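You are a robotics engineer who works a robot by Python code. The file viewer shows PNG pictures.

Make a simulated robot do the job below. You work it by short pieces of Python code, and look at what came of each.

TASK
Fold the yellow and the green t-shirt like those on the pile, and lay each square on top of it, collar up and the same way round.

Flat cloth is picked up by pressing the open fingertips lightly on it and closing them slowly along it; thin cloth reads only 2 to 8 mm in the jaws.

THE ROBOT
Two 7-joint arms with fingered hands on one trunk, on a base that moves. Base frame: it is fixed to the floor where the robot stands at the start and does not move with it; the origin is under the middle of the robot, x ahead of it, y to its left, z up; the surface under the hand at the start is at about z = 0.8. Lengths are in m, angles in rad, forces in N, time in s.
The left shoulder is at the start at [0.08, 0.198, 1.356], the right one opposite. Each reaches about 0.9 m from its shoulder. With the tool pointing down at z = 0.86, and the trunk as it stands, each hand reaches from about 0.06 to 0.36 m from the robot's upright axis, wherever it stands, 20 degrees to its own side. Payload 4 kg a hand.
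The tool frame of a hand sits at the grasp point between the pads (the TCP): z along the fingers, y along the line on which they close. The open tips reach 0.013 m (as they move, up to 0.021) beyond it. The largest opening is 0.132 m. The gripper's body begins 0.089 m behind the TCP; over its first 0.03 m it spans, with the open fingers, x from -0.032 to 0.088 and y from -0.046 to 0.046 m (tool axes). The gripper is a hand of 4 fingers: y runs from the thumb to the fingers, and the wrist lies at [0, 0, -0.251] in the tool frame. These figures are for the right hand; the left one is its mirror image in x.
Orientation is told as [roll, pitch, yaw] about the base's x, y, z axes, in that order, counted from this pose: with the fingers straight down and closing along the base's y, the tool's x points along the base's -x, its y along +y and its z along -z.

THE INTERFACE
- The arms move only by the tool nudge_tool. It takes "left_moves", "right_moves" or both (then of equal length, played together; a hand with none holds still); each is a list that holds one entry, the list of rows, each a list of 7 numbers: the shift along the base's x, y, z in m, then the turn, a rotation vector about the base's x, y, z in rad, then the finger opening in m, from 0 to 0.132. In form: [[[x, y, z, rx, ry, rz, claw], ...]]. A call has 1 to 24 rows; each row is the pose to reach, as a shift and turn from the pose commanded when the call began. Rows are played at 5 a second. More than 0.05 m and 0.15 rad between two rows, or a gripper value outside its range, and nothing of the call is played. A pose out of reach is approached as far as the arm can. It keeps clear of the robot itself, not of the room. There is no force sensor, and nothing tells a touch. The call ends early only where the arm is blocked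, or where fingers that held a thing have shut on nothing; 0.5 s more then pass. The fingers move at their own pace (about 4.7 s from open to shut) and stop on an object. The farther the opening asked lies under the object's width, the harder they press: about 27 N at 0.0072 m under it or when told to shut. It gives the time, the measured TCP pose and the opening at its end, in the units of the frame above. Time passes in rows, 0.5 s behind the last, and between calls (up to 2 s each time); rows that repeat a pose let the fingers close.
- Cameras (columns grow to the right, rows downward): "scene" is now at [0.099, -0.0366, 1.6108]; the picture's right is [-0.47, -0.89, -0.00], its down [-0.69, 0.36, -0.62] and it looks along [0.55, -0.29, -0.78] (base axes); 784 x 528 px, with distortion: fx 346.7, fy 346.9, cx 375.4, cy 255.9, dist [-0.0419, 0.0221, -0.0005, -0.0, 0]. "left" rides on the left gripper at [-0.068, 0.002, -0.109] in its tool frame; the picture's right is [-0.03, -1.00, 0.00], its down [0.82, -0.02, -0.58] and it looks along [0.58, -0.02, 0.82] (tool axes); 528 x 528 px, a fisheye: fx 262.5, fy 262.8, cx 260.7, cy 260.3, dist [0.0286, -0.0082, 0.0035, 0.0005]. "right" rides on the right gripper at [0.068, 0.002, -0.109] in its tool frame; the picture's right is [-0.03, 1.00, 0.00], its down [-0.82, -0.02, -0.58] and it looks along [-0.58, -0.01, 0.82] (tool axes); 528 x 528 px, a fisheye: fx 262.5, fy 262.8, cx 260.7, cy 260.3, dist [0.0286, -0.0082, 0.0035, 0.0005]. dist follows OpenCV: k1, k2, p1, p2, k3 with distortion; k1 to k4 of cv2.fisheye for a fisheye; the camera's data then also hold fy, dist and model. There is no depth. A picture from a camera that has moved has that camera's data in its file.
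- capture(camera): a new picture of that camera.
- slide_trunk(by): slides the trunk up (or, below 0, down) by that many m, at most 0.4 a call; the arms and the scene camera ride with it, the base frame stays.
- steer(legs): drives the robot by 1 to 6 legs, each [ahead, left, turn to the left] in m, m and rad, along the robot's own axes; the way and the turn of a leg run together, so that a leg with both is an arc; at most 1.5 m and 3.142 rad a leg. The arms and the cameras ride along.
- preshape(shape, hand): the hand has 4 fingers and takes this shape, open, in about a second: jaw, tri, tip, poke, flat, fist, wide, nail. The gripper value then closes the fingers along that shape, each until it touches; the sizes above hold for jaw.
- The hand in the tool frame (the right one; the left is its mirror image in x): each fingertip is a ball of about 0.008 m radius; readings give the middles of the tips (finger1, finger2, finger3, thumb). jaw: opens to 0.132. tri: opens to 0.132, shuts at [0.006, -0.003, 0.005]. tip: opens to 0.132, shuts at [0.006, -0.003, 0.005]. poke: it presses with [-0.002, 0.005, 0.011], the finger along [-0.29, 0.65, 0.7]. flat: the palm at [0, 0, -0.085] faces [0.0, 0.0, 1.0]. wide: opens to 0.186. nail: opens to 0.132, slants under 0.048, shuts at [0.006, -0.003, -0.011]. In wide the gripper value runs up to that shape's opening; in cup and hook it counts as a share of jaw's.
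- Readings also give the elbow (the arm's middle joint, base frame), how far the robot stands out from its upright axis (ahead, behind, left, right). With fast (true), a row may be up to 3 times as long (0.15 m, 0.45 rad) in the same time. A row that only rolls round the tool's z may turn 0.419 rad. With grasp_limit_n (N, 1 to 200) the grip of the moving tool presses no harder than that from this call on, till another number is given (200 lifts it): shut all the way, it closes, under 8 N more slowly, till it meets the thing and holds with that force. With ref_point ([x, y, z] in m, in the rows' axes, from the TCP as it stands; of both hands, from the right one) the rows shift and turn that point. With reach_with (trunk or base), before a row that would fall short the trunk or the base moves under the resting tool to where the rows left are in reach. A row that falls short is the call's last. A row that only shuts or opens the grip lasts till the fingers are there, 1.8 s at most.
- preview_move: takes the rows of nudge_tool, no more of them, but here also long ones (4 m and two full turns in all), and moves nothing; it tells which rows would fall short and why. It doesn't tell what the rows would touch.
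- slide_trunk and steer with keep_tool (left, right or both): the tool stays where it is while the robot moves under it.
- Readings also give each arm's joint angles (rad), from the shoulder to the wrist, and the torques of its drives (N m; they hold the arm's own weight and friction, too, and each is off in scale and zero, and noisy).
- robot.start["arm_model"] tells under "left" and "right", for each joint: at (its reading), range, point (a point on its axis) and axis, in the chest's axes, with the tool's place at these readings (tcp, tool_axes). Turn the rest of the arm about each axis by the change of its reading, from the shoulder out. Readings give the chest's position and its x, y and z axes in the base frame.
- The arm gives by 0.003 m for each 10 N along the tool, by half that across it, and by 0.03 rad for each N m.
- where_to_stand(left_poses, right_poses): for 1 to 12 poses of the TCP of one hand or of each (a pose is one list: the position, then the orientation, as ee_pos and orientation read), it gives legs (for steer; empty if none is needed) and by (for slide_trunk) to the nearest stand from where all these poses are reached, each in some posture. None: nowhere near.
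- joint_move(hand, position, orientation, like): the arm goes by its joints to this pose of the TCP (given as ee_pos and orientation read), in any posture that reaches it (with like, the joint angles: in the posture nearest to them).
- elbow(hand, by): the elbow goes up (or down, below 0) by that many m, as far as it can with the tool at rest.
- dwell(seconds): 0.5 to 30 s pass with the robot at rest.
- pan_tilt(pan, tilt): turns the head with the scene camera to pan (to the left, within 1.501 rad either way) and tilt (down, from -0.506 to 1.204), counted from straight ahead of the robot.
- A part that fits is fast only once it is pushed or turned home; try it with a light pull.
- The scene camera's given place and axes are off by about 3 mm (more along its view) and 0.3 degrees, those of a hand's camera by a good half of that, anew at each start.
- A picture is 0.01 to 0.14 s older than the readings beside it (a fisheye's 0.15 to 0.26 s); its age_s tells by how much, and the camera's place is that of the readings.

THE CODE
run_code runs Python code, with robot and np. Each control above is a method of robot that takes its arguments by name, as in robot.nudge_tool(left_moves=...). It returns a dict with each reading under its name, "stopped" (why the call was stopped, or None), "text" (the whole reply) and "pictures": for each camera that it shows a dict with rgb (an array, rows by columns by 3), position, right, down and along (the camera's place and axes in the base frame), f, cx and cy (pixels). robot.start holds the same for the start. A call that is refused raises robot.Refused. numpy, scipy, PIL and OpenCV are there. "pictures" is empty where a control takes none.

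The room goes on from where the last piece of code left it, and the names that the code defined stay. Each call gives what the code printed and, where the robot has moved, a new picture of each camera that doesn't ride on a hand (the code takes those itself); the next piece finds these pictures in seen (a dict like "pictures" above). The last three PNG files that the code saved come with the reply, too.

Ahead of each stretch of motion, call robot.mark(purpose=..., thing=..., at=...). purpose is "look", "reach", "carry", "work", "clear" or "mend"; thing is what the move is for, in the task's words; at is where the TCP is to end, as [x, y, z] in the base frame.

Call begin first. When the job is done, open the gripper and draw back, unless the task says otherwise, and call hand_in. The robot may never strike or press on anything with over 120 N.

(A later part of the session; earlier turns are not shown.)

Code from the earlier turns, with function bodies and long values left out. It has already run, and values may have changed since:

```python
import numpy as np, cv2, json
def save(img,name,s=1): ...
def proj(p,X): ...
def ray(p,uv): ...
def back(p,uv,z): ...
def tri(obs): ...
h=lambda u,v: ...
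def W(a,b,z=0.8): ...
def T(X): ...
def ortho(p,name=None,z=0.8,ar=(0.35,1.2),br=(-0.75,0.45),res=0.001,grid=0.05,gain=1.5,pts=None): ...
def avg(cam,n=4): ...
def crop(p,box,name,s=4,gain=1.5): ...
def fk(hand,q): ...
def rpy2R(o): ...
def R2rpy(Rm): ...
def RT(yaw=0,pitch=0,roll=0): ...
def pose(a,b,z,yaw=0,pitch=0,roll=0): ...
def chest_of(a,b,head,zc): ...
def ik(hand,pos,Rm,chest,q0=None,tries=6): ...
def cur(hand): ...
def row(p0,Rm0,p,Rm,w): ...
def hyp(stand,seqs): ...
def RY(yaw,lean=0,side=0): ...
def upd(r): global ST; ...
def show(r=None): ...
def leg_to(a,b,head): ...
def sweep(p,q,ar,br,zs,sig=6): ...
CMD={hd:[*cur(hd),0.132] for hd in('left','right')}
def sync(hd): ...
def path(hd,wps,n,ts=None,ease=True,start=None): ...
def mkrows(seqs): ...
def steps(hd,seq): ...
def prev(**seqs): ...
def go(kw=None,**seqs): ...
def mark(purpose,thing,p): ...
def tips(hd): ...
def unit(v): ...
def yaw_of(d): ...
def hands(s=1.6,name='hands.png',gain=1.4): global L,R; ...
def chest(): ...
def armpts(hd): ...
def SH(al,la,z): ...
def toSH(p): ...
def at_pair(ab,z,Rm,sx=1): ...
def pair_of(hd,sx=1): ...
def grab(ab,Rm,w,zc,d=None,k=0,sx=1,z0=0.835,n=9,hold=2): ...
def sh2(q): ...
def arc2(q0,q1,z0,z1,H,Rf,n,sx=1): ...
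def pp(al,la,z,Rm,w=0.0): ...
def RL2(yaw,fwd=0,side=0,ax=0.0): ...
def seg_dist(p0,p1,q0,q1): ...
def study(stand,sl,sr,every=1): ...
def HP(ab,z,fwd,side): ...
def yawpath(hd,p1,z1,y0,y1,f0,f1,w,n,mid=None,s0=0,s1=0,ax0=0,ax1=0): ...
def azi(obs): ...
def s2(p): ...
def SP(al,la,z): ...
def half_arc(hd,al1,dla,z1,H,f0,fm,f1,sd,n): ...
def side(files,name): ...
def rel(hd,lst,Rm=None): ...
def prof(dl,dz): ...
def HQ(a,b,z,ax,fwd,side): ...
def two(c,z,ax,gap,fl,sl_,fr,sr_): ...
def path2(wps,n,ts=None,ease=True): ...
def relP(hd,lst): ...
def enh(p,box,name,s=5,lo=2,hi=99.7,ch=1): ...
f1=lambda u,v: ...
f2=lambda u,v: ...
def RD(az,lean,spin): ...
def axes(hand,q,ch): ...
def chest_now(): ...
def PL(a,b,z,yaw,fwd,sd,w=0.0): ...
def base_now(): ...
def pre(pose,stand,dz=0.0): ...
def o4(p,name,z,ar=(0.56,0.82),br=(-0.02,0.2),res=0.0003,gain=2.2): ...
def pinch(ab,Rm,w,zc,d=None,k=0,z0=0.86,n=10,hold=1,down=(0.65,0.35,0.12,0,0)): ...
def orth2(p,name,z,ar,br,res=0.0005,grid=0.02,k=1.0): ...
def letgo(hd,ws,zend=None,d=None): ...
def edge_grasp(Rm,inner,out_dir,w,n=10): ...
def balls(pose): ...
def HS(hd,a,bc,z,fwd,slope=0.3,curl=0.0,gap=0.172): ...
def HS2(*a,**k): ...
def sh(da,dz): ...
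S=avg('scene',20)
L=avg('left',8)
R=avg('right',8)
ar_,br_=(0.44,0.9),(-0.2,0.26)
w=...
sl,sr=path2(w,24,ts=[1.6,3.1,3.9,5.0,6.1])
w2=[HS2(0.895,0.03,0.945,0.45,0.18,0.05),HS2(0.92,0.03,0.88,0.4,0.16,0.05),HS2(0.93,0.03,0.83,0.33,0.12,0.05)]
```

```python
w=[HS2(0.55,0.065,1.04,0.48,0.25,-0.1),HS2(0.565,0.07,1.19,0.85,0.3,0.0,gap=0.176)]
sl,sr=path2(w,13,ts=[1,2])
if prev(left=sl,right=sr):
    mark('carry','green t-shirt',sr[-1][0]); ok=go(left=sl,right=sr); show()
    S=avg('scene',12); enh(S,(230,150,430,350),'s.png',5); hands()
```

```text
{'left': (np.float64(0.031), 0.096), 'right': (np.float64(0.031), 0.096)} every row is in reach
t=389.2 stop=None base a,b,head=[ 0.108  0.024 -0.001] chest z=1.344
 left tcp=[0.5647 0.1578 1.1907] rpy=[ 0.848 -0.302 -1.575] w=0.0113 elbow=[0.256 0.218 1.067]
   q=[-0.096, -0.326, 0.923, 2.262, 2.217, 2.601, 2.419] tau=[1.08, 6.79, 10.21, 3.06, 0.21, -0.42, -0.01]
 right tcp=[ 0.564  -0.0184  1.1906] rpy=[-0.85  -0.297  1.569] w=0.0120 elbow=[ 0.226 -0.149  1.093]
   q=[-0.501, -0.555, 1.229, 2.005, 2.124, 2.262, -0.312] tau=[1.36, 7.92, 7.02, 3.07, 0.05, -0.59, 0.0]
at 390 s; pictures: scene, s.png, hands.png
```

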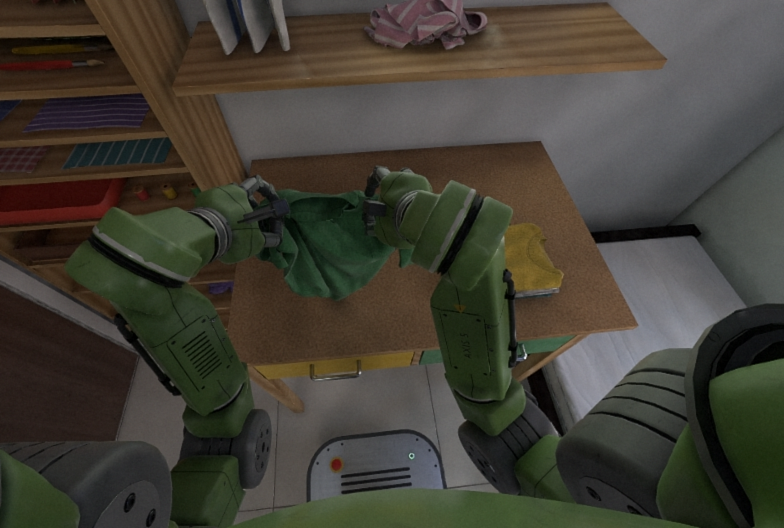

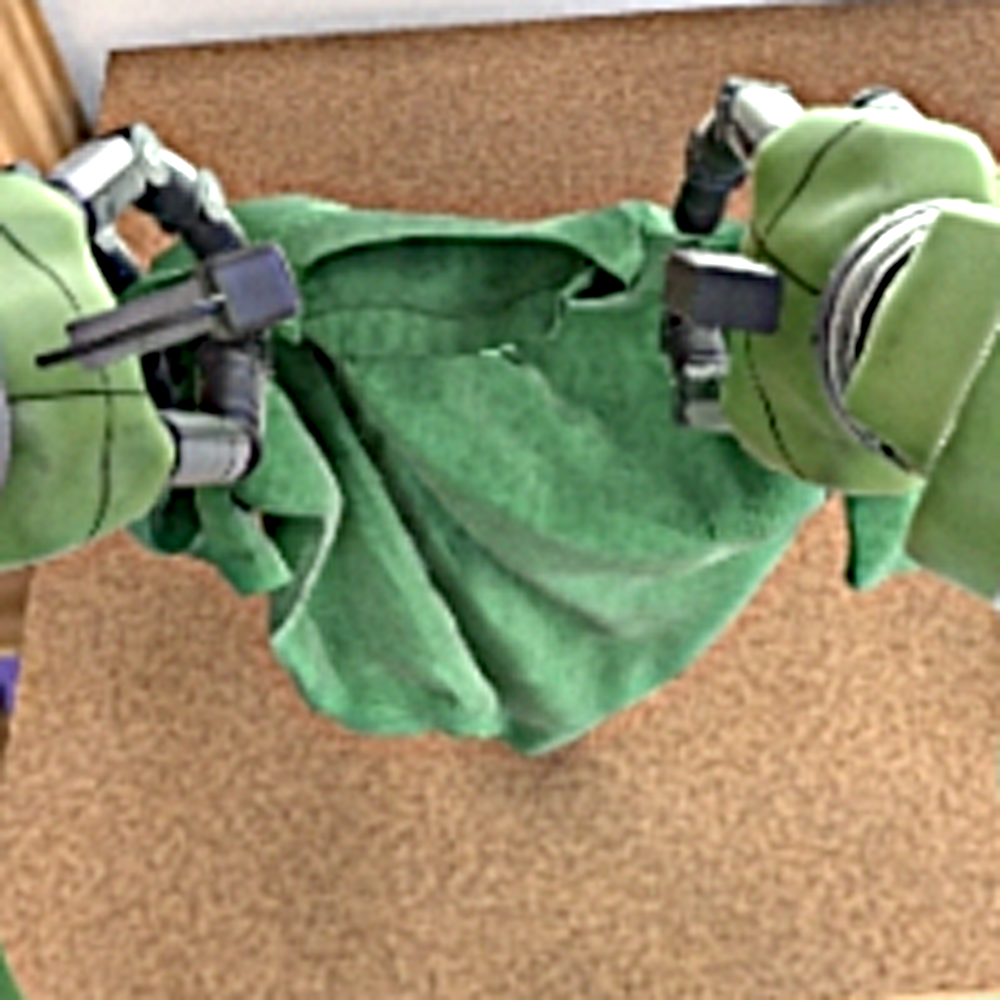

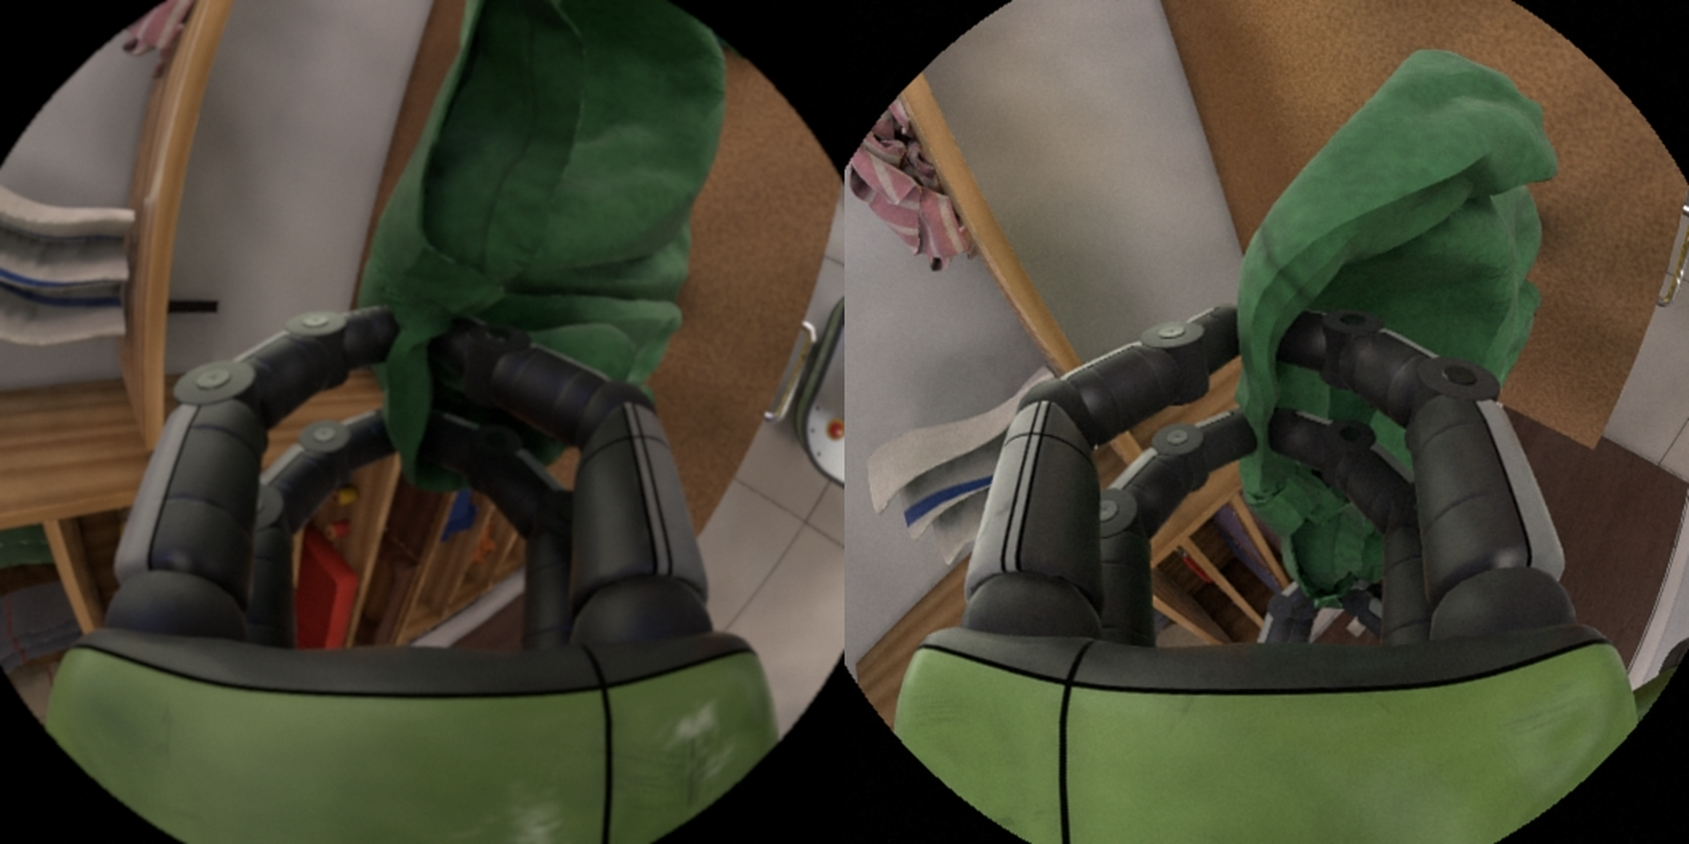

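```python
L=avg('left',8); R=avg('right',8)
enh(L,(330,0,528,280),'l.png',4); enh(R,(330,20,528,300),'r.png',4); side(['l.png','r.png'],'lr.png')
for nm,obs in {'bottom':[(S,(230+535/5,150+753/5)),(L,(690/1.6,240/1.6)),(R,((1540-845)/1.6,225/1.6))],
 'tab':[(S,(230+490/5,150+735/5)),(L,(680/1.6,310/1.6)),(R,((1540-845)/1.6,290/1.6))]}.items():
    X,e=tri(obs); print(nm,np.round(T(X),3),np.round(e,1).tolist())
enh(S,(260,220,420,320),'s.png',8)
```

```text
bottom [0.567 0.051 0.877] [[10.2, -6.6], [2.6, 14.3], [1.7, 5.0]]
tab [0.559 0.097 0.892] [[-1.4, -1.2], [2.4, 0.2], [-0.1, -1.6]]
at 390 s; pictures: lr.png, s.png
```

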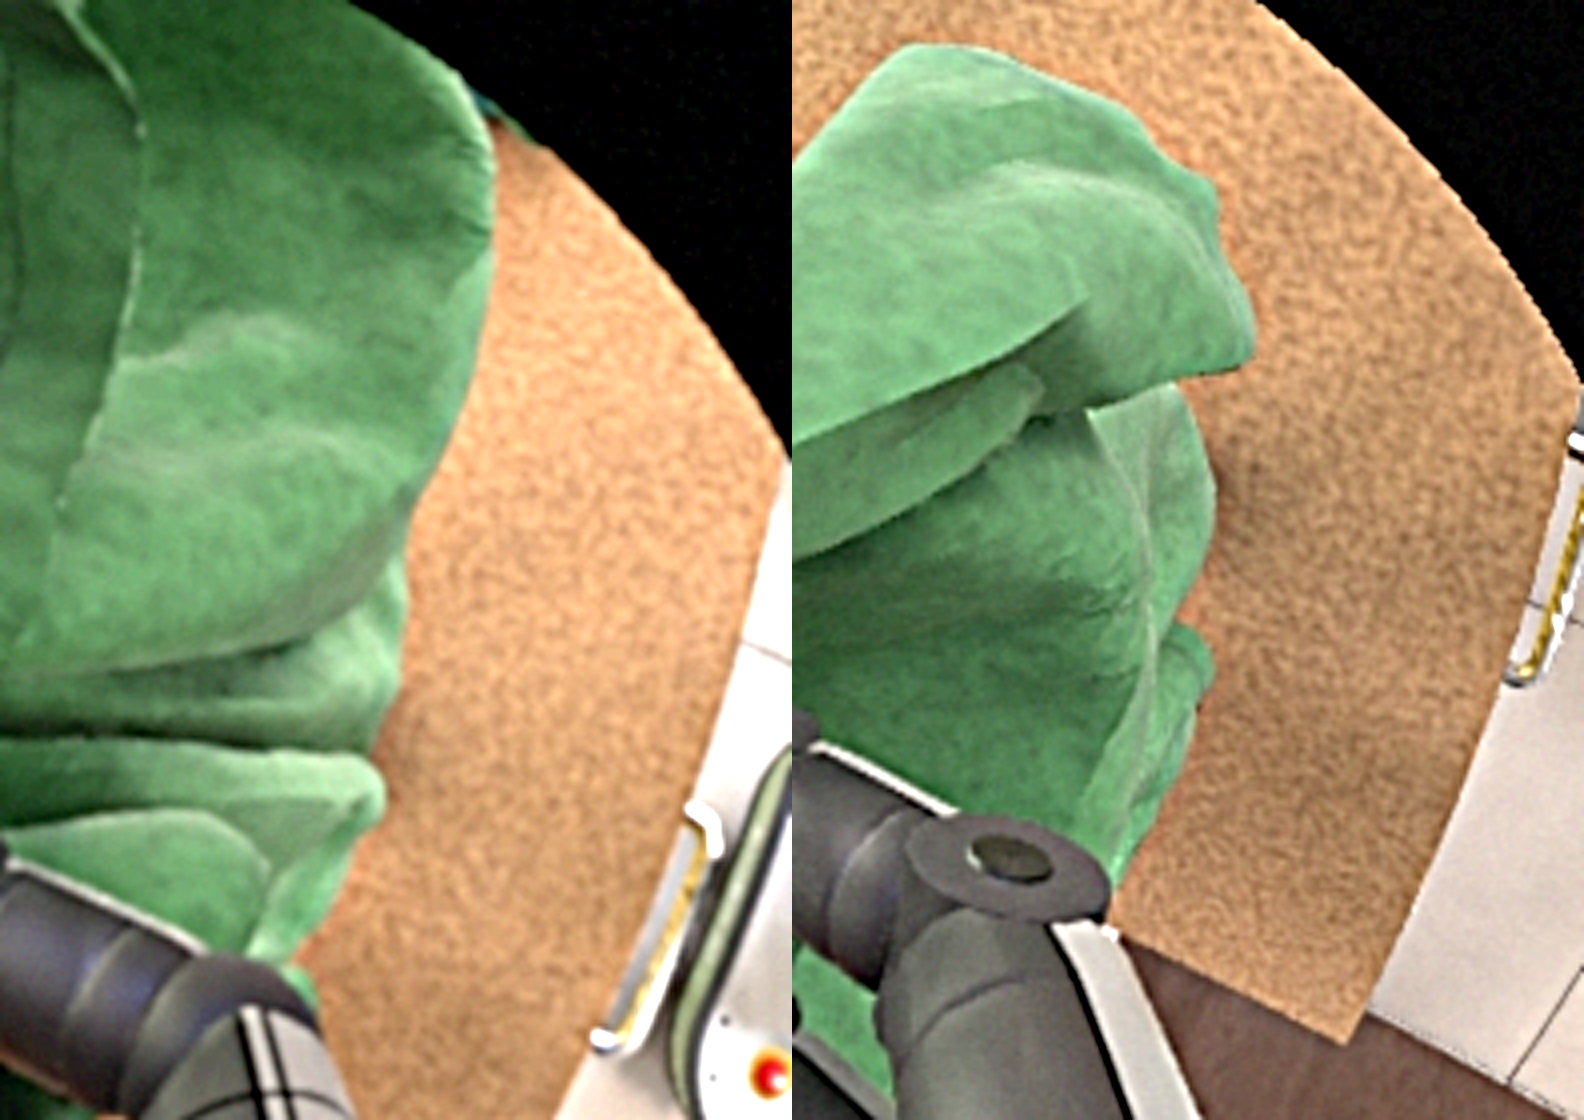

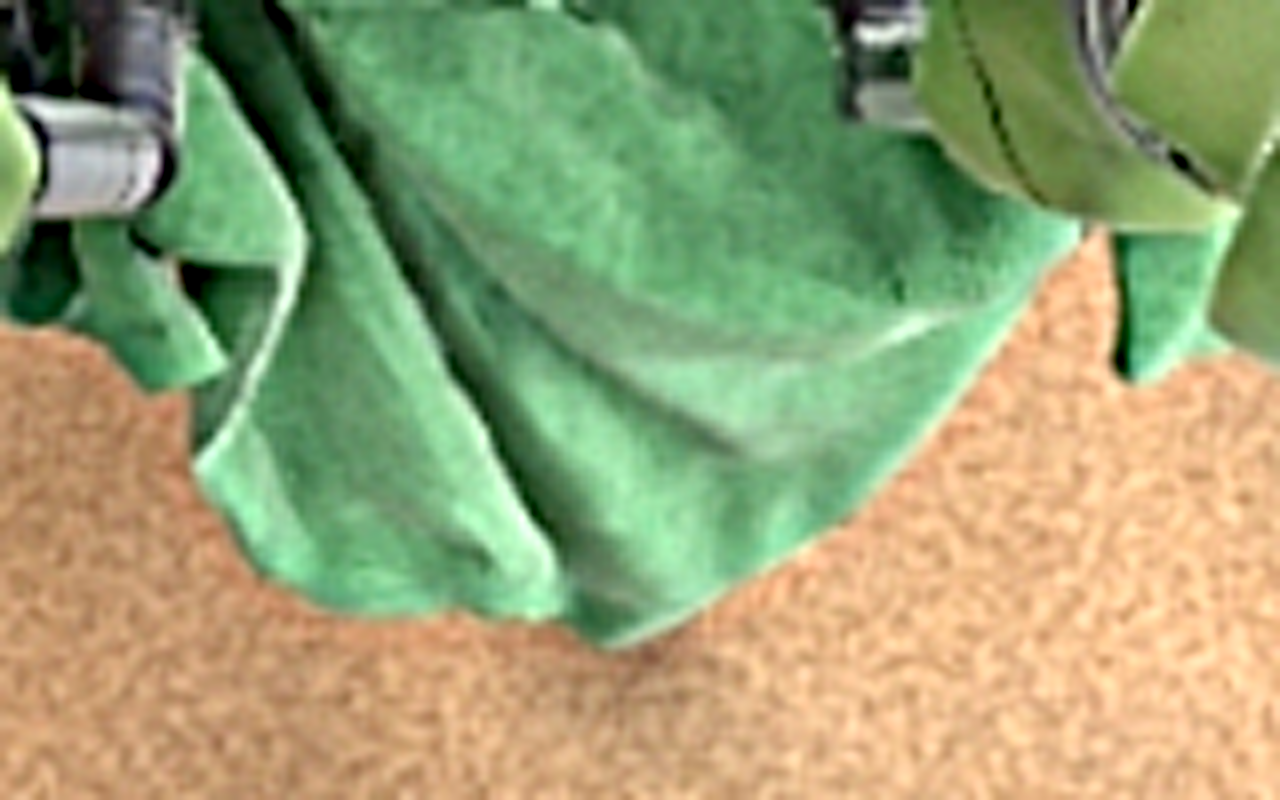

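```python
mark('carry','green t-shirt',W(0.37,0.03,0.95))
r=upd(robot.steer(legs=[leg_to(-0.12,-0.02,0.0)])); print(r['stopped']); sync('left'); sync('right'); CMD['left'][2]=CMD['right'][2]=0.0; show()
bc=0.035
w=[HS2(0.36,bc,0.96,0.4,0.2,0.0,gap=0.176)]
sl,sr=path2(w,9)
if r['stopped'] is None and prev(left=sl,right=sr):
    ok=go(left=sl,right=sr); show()
    S=avg('scene',8); enh(S,(230,200,430,400),'s.png',5); hands()
```

```text
None
t=392.7 stop=None base a,b,head=[-0.119 -0.015  0.007] chest z=1.344
 left tcp=[0.3392 0.1137 1.1911] rpy=[ 0.85  -0.302 -1.571] w=0.0113 elbow=[0.032 0.174 1.067]
   q=[-0.096, -0.326, 0.922, 2.264, 2.218, 2.601, 2.419] tau=[0.89, 7.15, 10.59, 2.56, 0.1, -0.46, 0.0]
 right tcp=[ 0.3397 -0.0622  1.1913] rpy=[-0.852 -0.297  1.574] w=0.0120 elbow=[ 0.004 -0.193  1.093]
   q=[-0.501, -0.553, 1.229, 2.004, 2.124, 2.26, -0.312] tau=[1.15, 8.39, 7.69, 2.68, 0.02, -0.58, 0.01]

{'left': (np.float64(0.033), 0.066), 'right': (np.float64(0.033), 0.066)} every row is in reach
t=395.6 stop=None base a,b,head=[-0.119 -0.015  0.007] chest z=1.344
 left tcp=[0.3617 0.1233 0.9589] rpy=[ 0.401 -0.199 -1.571] w=0.0112 elbow=[0.    0.178 1.025]
   q=[-0.044, -0.208, 0.435, 2.016, 2.475, 2.3, 2.457] tau=[1.25, 7.97, 11.61, 5.49, 0.2, -0.2, -0.04]
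 right tcp=[ 0.3618 -0.0531  0.9595] rpy=[-0.4   -0.197  1.57 ] w=0.0120 elbow=[ 0.004 -0.199  1.054]
   q=[-0.367, -0.389, 0.841, 1.686, 2.454, 2.089, -0.288] tau=[-0.28, 10.05, 7.52, 5.21, 0.21, -0.24, 0.07]
at 402 s; pictures: scene, s.png, hands.png
```

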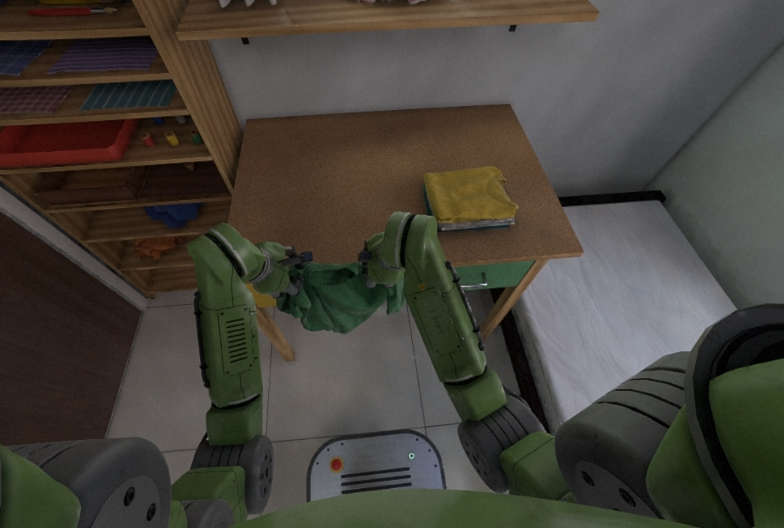

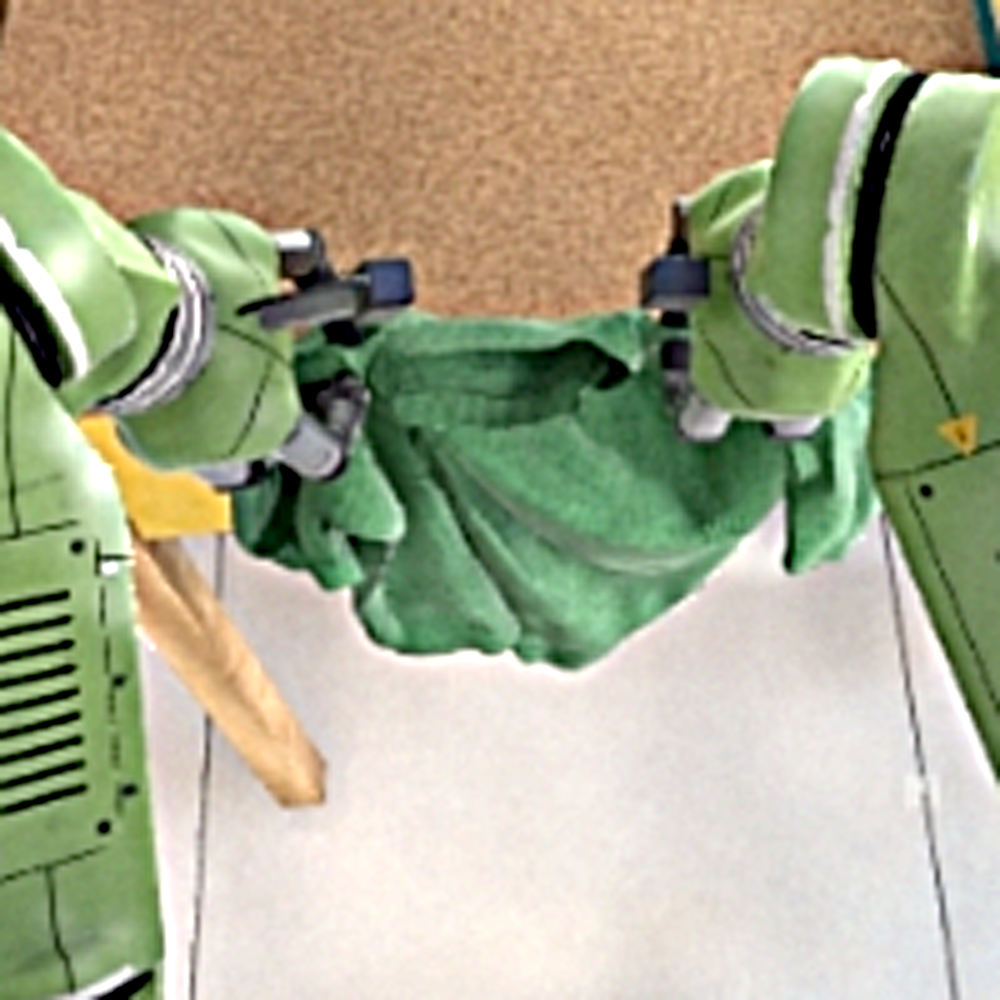

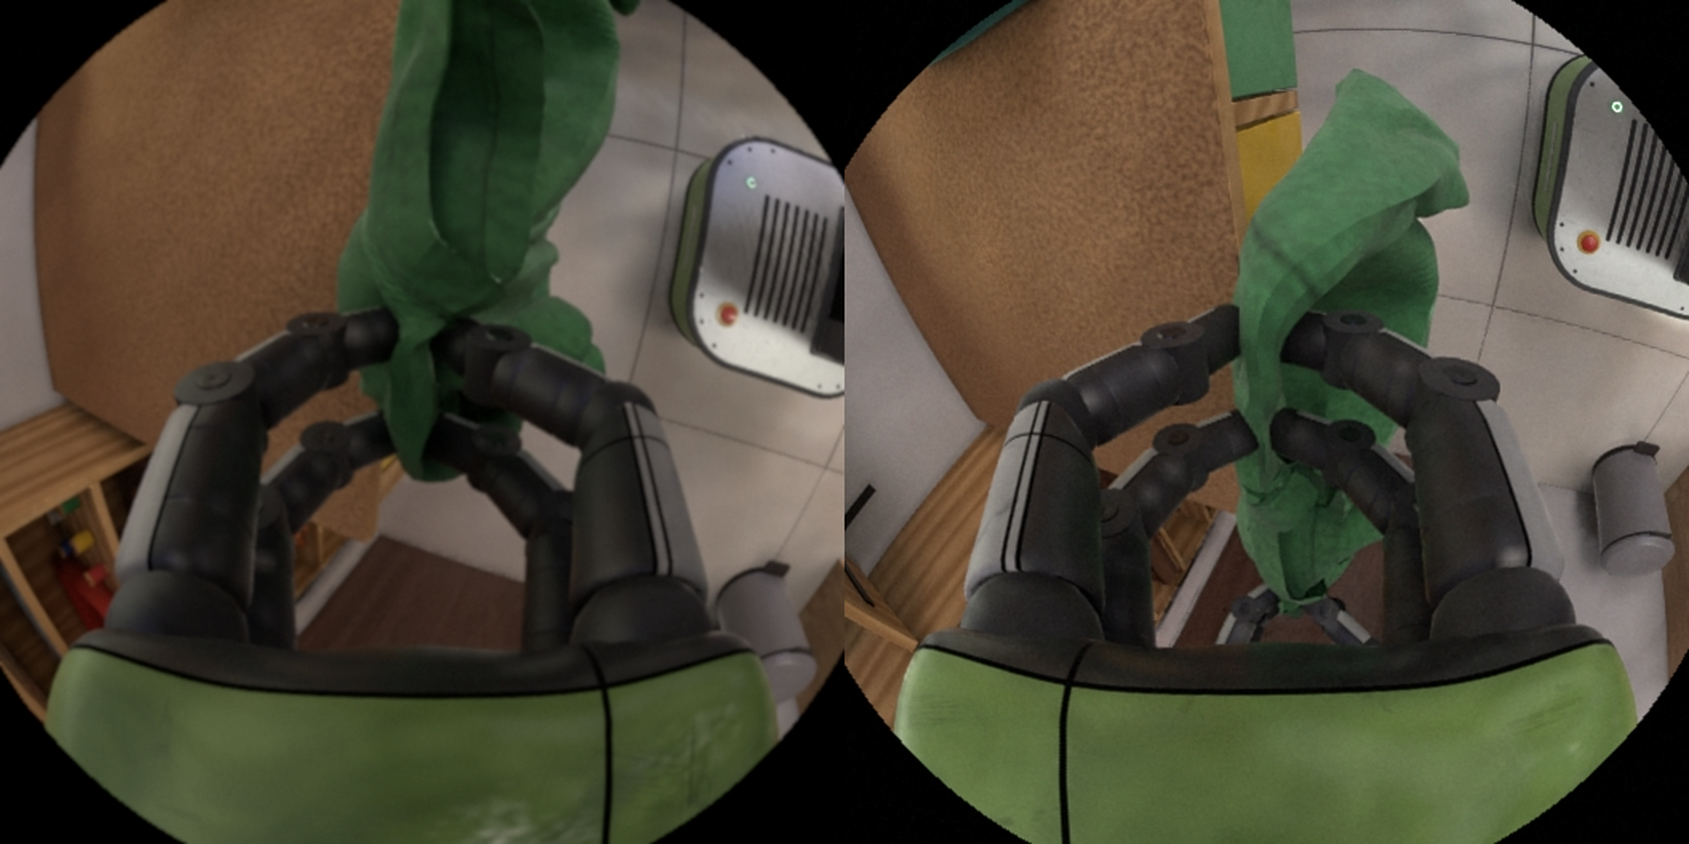

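```python
w=[HS2(0.45,bc,0.915,0.4,0.18,0.0,gap=0.176),HS2(0.525,bc,0.89,0.4,0.15,0.03,gap=0.176)]
sl,sr=path2(w,8,ease=False)
mark('carry','green t-shirt',W(0.905,bc-0.088,0.89))
if prev(left=sl,right=sr):
    ok=go(left=sl,right=sr)
    if ok:
        r=upd(robot.steer(legs=[leg_to(0.26,-0.02,0.0)])); print(r['stopped']); sync('left'); sync('right')
    show()
    S=avg('scene',8); enh(S,(230,200,480,450),'s.png',4); hands()
```

```text
{'left': (np.float64(0.027), 0.011), 'right': (np.float64(0.027), 0.011)} every row is in reach
None
t=408.6 stop=None base a,b,head=[ 0.259 -0.022 -0.002] chest z=1.344
 left tcp=[0.9054 0.1087 0.8906] rpy=[ 0.398 -0.153 -1.556] w=0.0112 elbow=[0.507 0.162 1.054]
   q=[-0.059, 0.318, 0.176, 1.412, 2.686, 1.803, 2.705] tau=[0.74, 15.66, 13.24, 6.01, 0.32, -0.43, 0.04]
 right tcp=[ 0.9026 -0.0669  0.8905] rpy=[-0.403 -0.148  1.53 ] w=0.0120 elbow=[ 0.507 -0.177  1.077]
   q=[-0.271, 0.211, 0.508, 1.11, 2.648, 1.674, -0.169] tau=[1.47, 20.21, 9.59, 5.29, 0.18, -0.31, 0.06]
at 410 s; pictures: scene, s.png, hands.png
```

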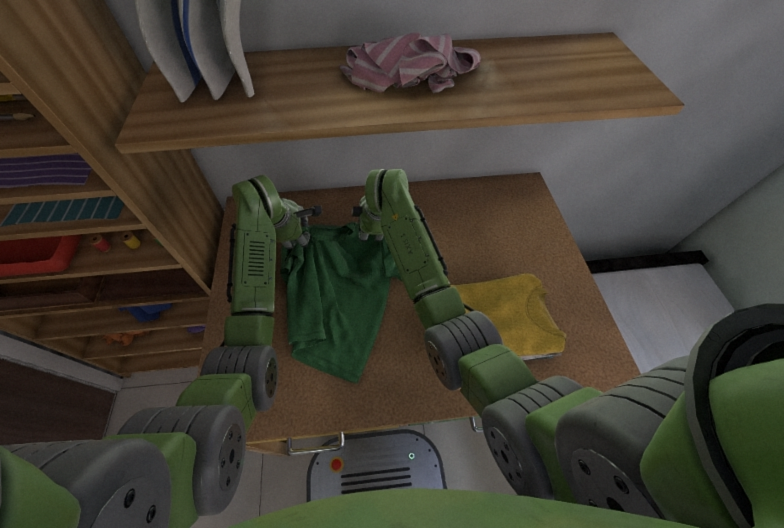

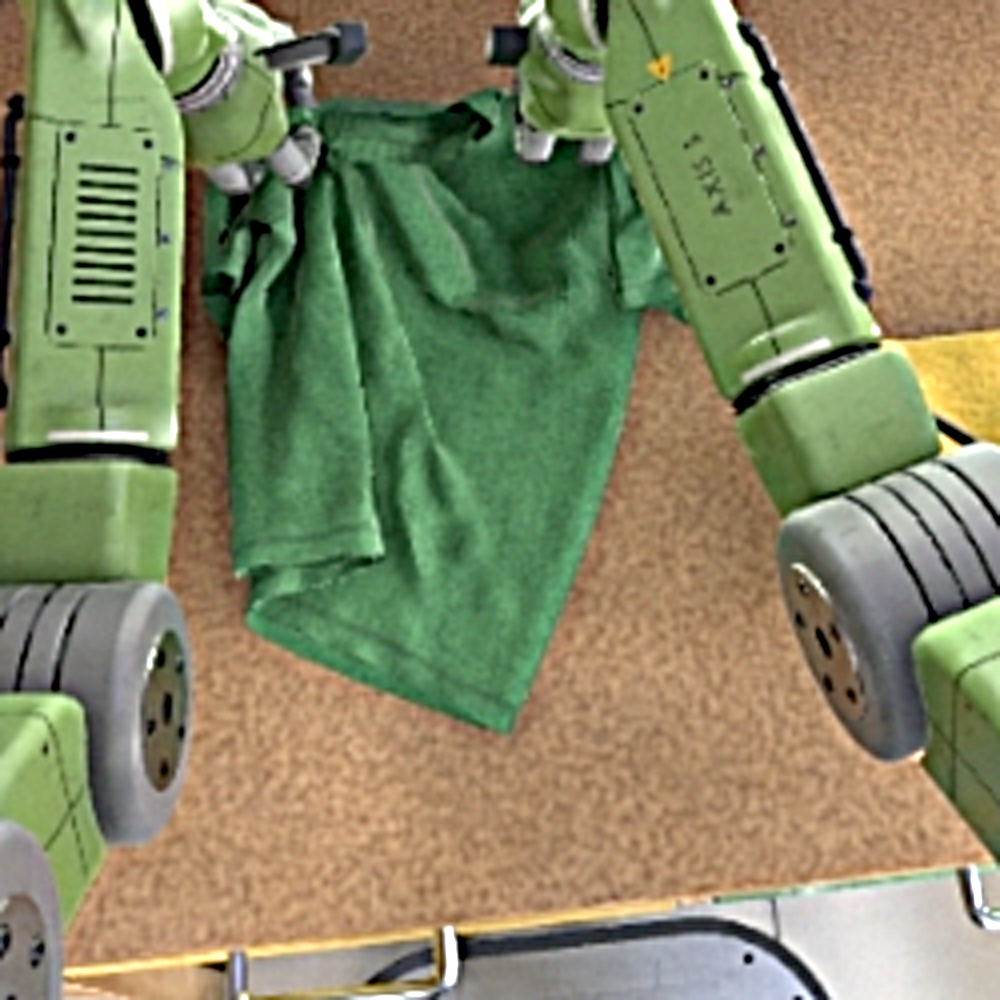

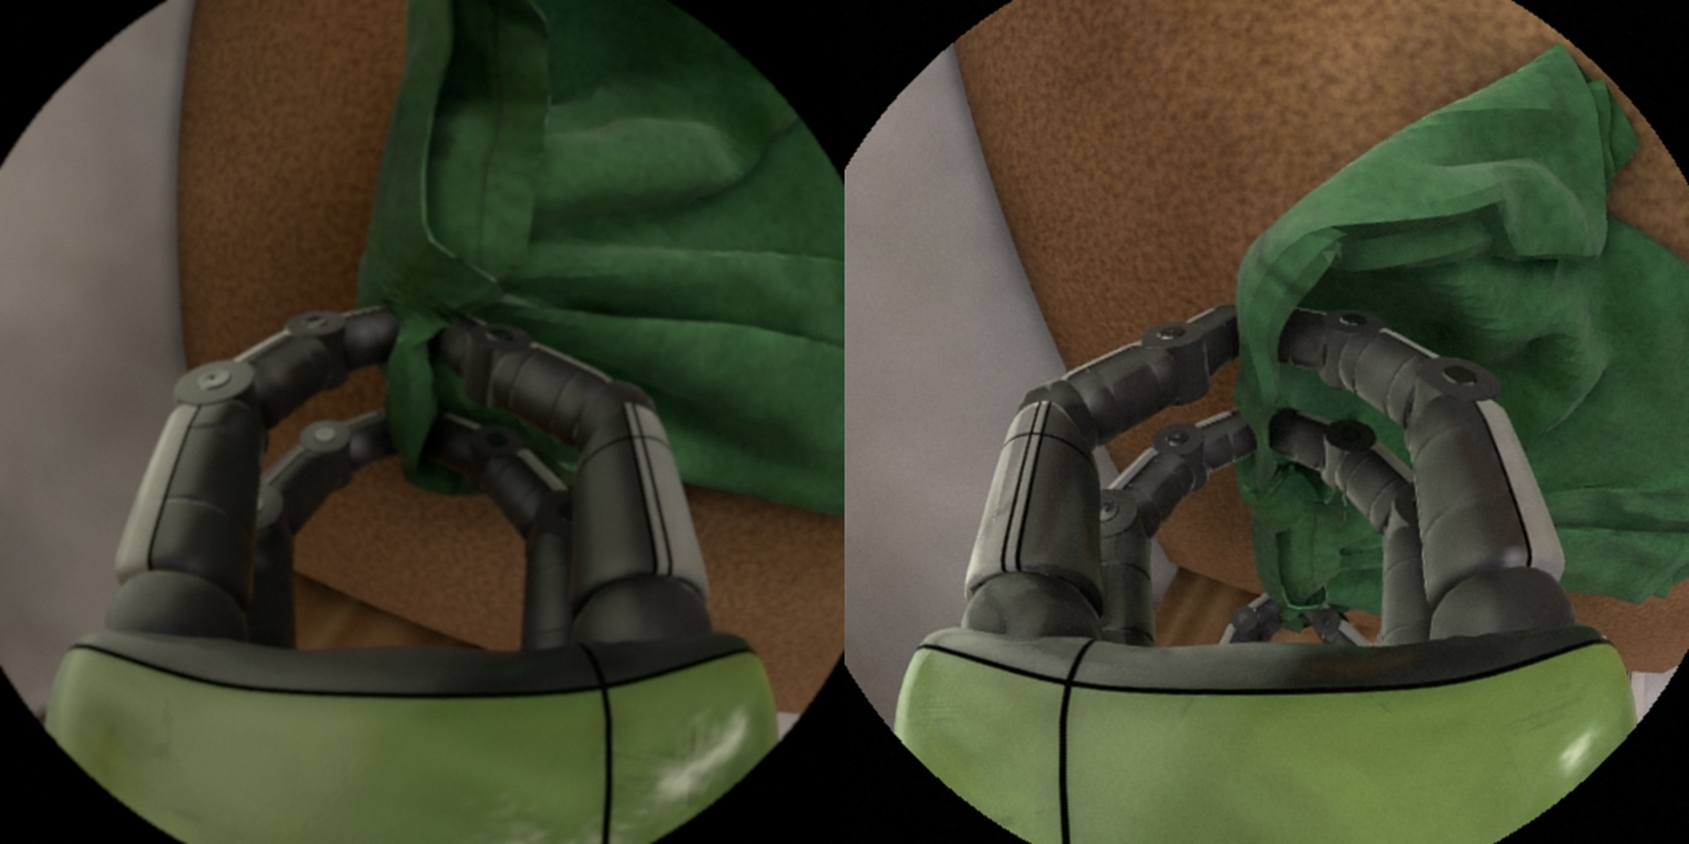

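```python
S=avg('scene',16)
orth2(S,'o.png',0.806,(0.5,1.0),(-0.22,0.24),0.0004,k=1.0)
```

```text
at 410 s; pictures: o.png
```

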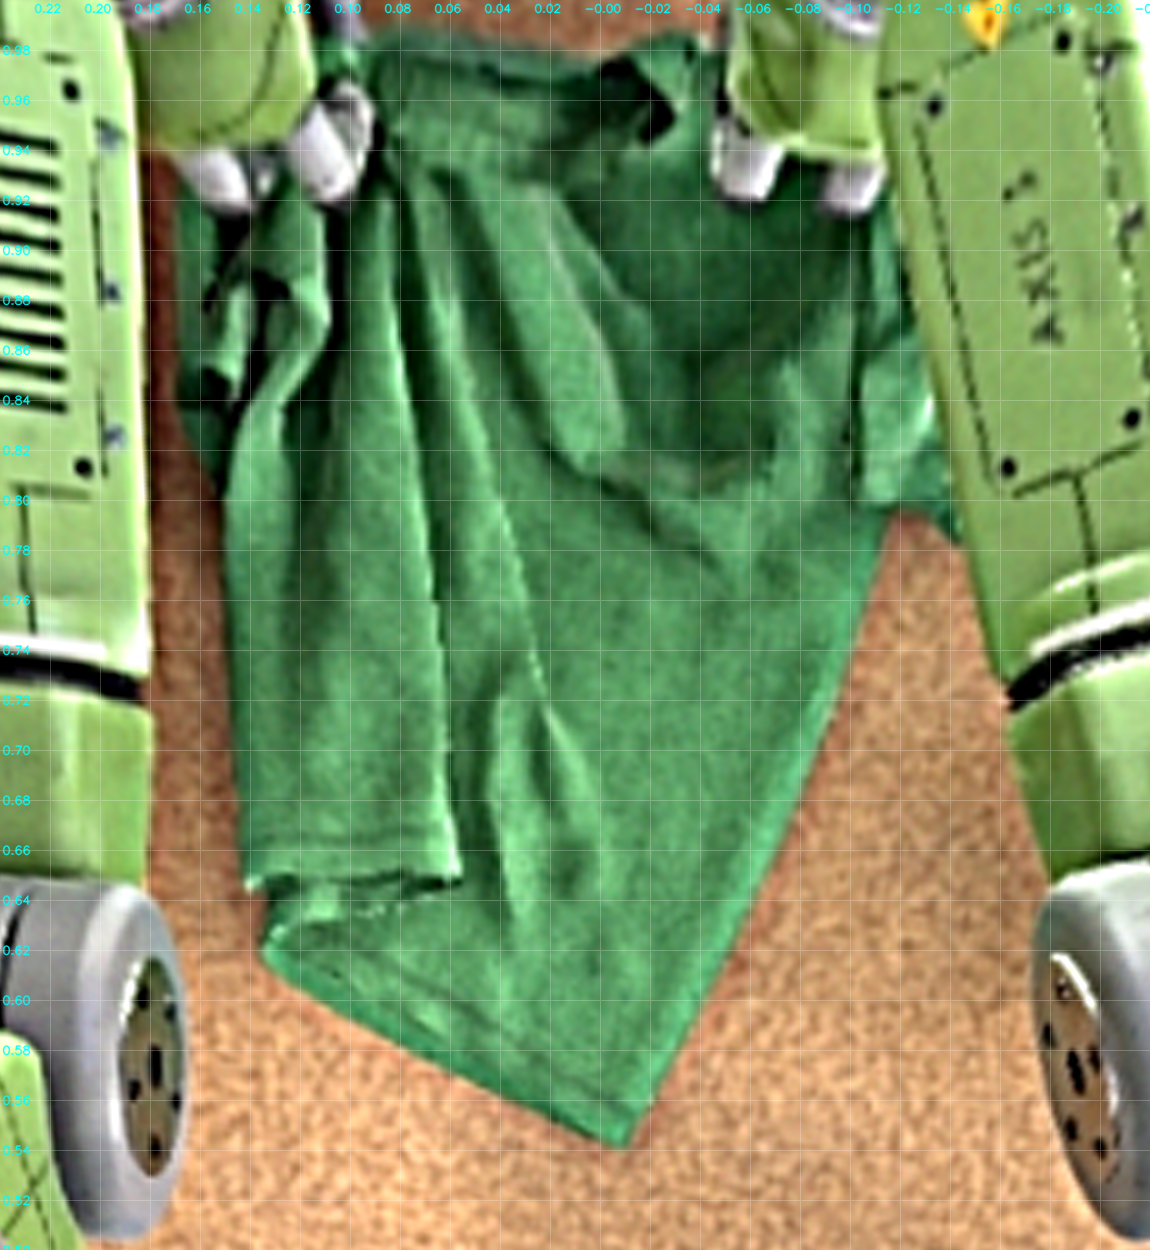

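```python
bc=0.021
w=[HS2(0.925,bc,0.85,0.38,0.08,0.05,gap=0.178),HS2(0.935,bc,0.826,0.35,0.03,0.1,gap=0.18)]
sl,sr=path2(w,6,ease=False)
def rel_rows(pose,ws,sgn_dir):
    p,Rm,_=pose; u=Rm[:,1]*np.sign(T(Rm[:,1])[:2]@np.array(sgn_dir))
    return [(p+u*max(w_-0.008,0)/2,Rm,w_) for w_ in ws]
ws=[0.012,0.022,0.03,0.036,0.04,0.04]
for s_ in(sl,sr):
    s_+=rel_rows(s_[-1],ws,(1,0)); p,Rm,w_=s_[-1]
    s_+=[(p+W(0.012,0,0.0),Rm,w_),(p+W(0.024,0,0.006),Rm,w_),(p+W(0.028,0,0.025),Rm,w_),(p+W(0.02,0,0.05),Rm,w_),(p+W(0.0,0,0.07),Rm,w_)]
print(balls(sl[11]).tolist(),balls(sr[11]).tolist())
study((0.259,-0.022,0,1.344),sl,sr,3)
if prev(left=sl,right=sr):
    mark('carry','green t-shirt',sr[5][0]); ok=go(left=sl[:6],right=sr[:6])
    if ok:
        mark('clear','green t-shirt',sr[-1][0]); ok=go(left=sl[6:],right=sr[6:])
    show(); hands()
```

```text
[[0.976, 0.134, 0.836], [0.98, 0.098, 0.837], [0.924, 0.128, 0.817], [0.927, 0.092, 0.818]] [[0.924, -0.086, 0.817], [0.927, -0.05, 0.818], [0.976, -0.092, 0.836], [0.98, -0.056, 0.837]]
0 l e=0.000 wrist=[0.82 0.14 1.11] q=[-0.1  0.4  0.1  1.3  2.7  1.7  2.8] | r e=0.000 wrist=[ 0.81 -0.09  1.11] q=[-0.3  0.3  0.4  1.   2.7  1.6 -0.2] gap 0.187
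3 l e=0.000 wrist=[0.84 0.12 1.07] q=[-0.1  0.5  0.1  1.2  2.7  1.6  2.9] | r e=0.000 wrist=[ 0.84 -0.08  1.07] q=[-0.3  0.4  0.3  0.9  2.6  1.5 -0.1] gap 0.182
6 l e=0.000 wrist=[0.85 0.11 1.06] q=[-0.1  0.6  0.   1.1  2.6  1.5  2.9] | r e=0.000 wrist=[ 0.85 -0.07  1.06] q=[-0.3  0.5  0.3  0.8  2.6  1.4  0. ] gap 0.177
9 l e=0.000 wrist=[0.86 0.11 1.07] q=[-0.1  0.6  0.   1.   2.7  1.5  2.9] | r e=0.000 wrist=[ 0.86 -0.07  1.07] q=[-0.3  0.6  0.2  0.7  2.6  1.4  0. ] gap 0.180
12 l e=0.000 wrist=[0.88 0.11 1.07] q=[-0.1  0.7 -0.   0.9  2.7  1.5  3. ] | r e=0.000 wrist=[ 0.88 -0.07  1.07] q=[-0.3  0.7  0.2  0.6  2.7  1.3  0. ] gap 0.180
15 l e=0.000 wrist=[0.88 0.11 1.12] q=[-0.1  0.7  0.1  1.   2.6  1.6  2.9] | r e=0.000 wrist=[ 0.88 -0.07  1.12] q=[-0.3  0.7  0.3  0.7  2.6  1.5 -0.1] gap 0.180
{'left': (np.float64(0.028), 0.027), 'right': (np.float64(0.028), 0.025)} every row is in reach
t=414.7 stop=None base a,b,head=[ 0.259 -0.022 -0.002] chest z=1.344
 left tcp=[0.9505 0.1127 0.9014] rpy=[ 0.353 -0.033 -1.472] w=0.0147 elbow=[0.559 0.148 1.091]
   q=[-0.112, 0.524, 0.154, 1.169, 2.534, 1.801, 2.796] tau=[0.71, 18.16, 13.7, 5.82, 0.11, -0.45, -0.01]
 right tcp=[ 0.9506 -0.0707  0.9009] rpy=[-0.349 -0.031  1.467] w=0.0384 elbow=[ 0.567 -0.156  1.123]
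   q=[-0.291, 0.499, 0.419, 0.822, 2.527, 1.679, -0.115] tau=[0.51, 25.24, 9.78, 5.09, 0.14, -0.28, 0.04]
at 416 s; pictures: scene, hands.png
```

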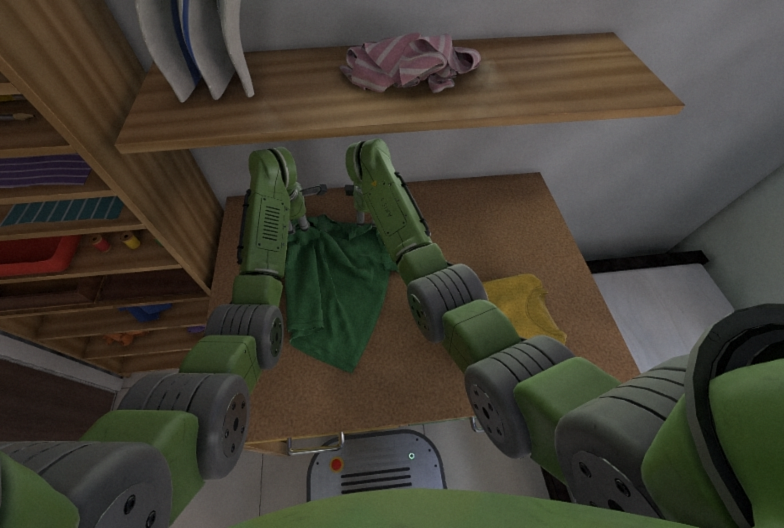

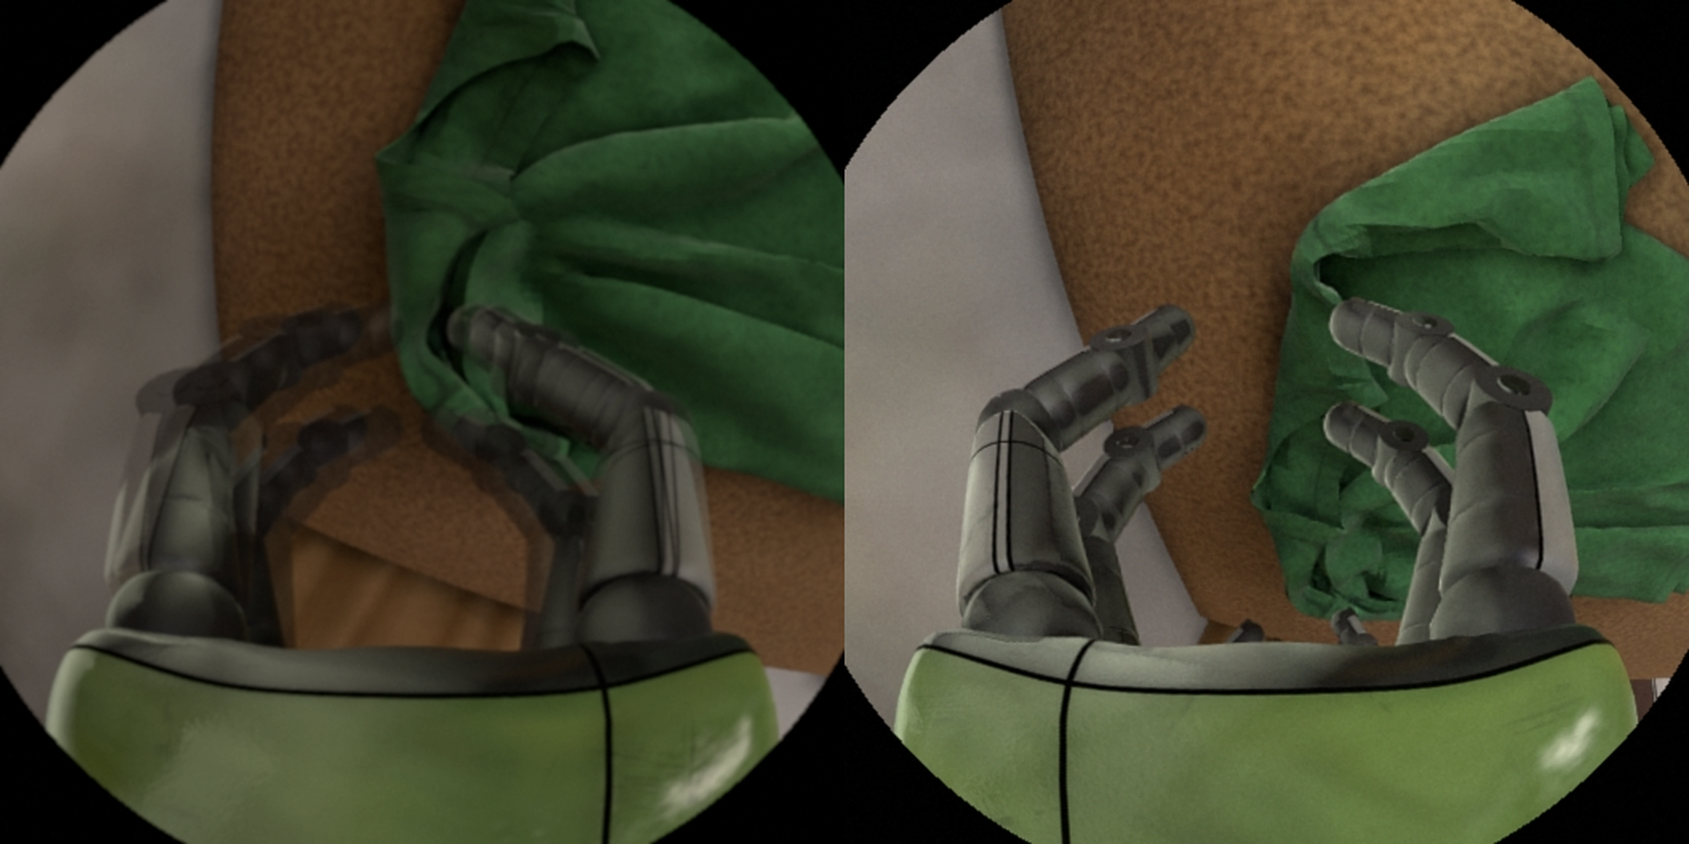

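```python
r=robot.capture(camera='left'); upd(r); show()
L=avg('left',8); R=avg('right',8); S=avg('scene',12)
ar_,br_=(0.72,1.02),(-0.2,0.22)
orth2(L,'a1.png',0.815,ar_,br_,0.00033); orth2(R,'b1.png',0.815,ar_,br_,0.00033)
enh(S,(270,200,410,380),'s.png',6)
```

```text
t=414.7 stop=None base a,b,head=[ 0.259 -0.022 -0.002] chest z=1.344
 left tcp=[0.9505 0.1127 0.9014] rpy=[ 0.353 -0.033 -1.472] w=0.0147 elbow=[0.559 0.148 1.091]
   q=[-0.112, 0.524, 0.154, 1.169, 2.534, 1.801, 2.796] tau=[0.71, 18.16, 13.7, 5.82, 0.11, -0.45, -0.01]
 right tcp=[ 0.9506 -0.0707  0.9009] rpy=[-0.349 -0.031  1.467] w=0.0384 elbow=[ 0.567 -0.156  1.123]
   q=[-0.291, 0.499, 0.419, 0.822, 2.527, 1.679, -0.115] tau=[0.51, 25.24, 9.78, 5.09, 0.14, -0.28, 0.04]
at 416 s; pictures: a1.png, b1.png, s.png
```

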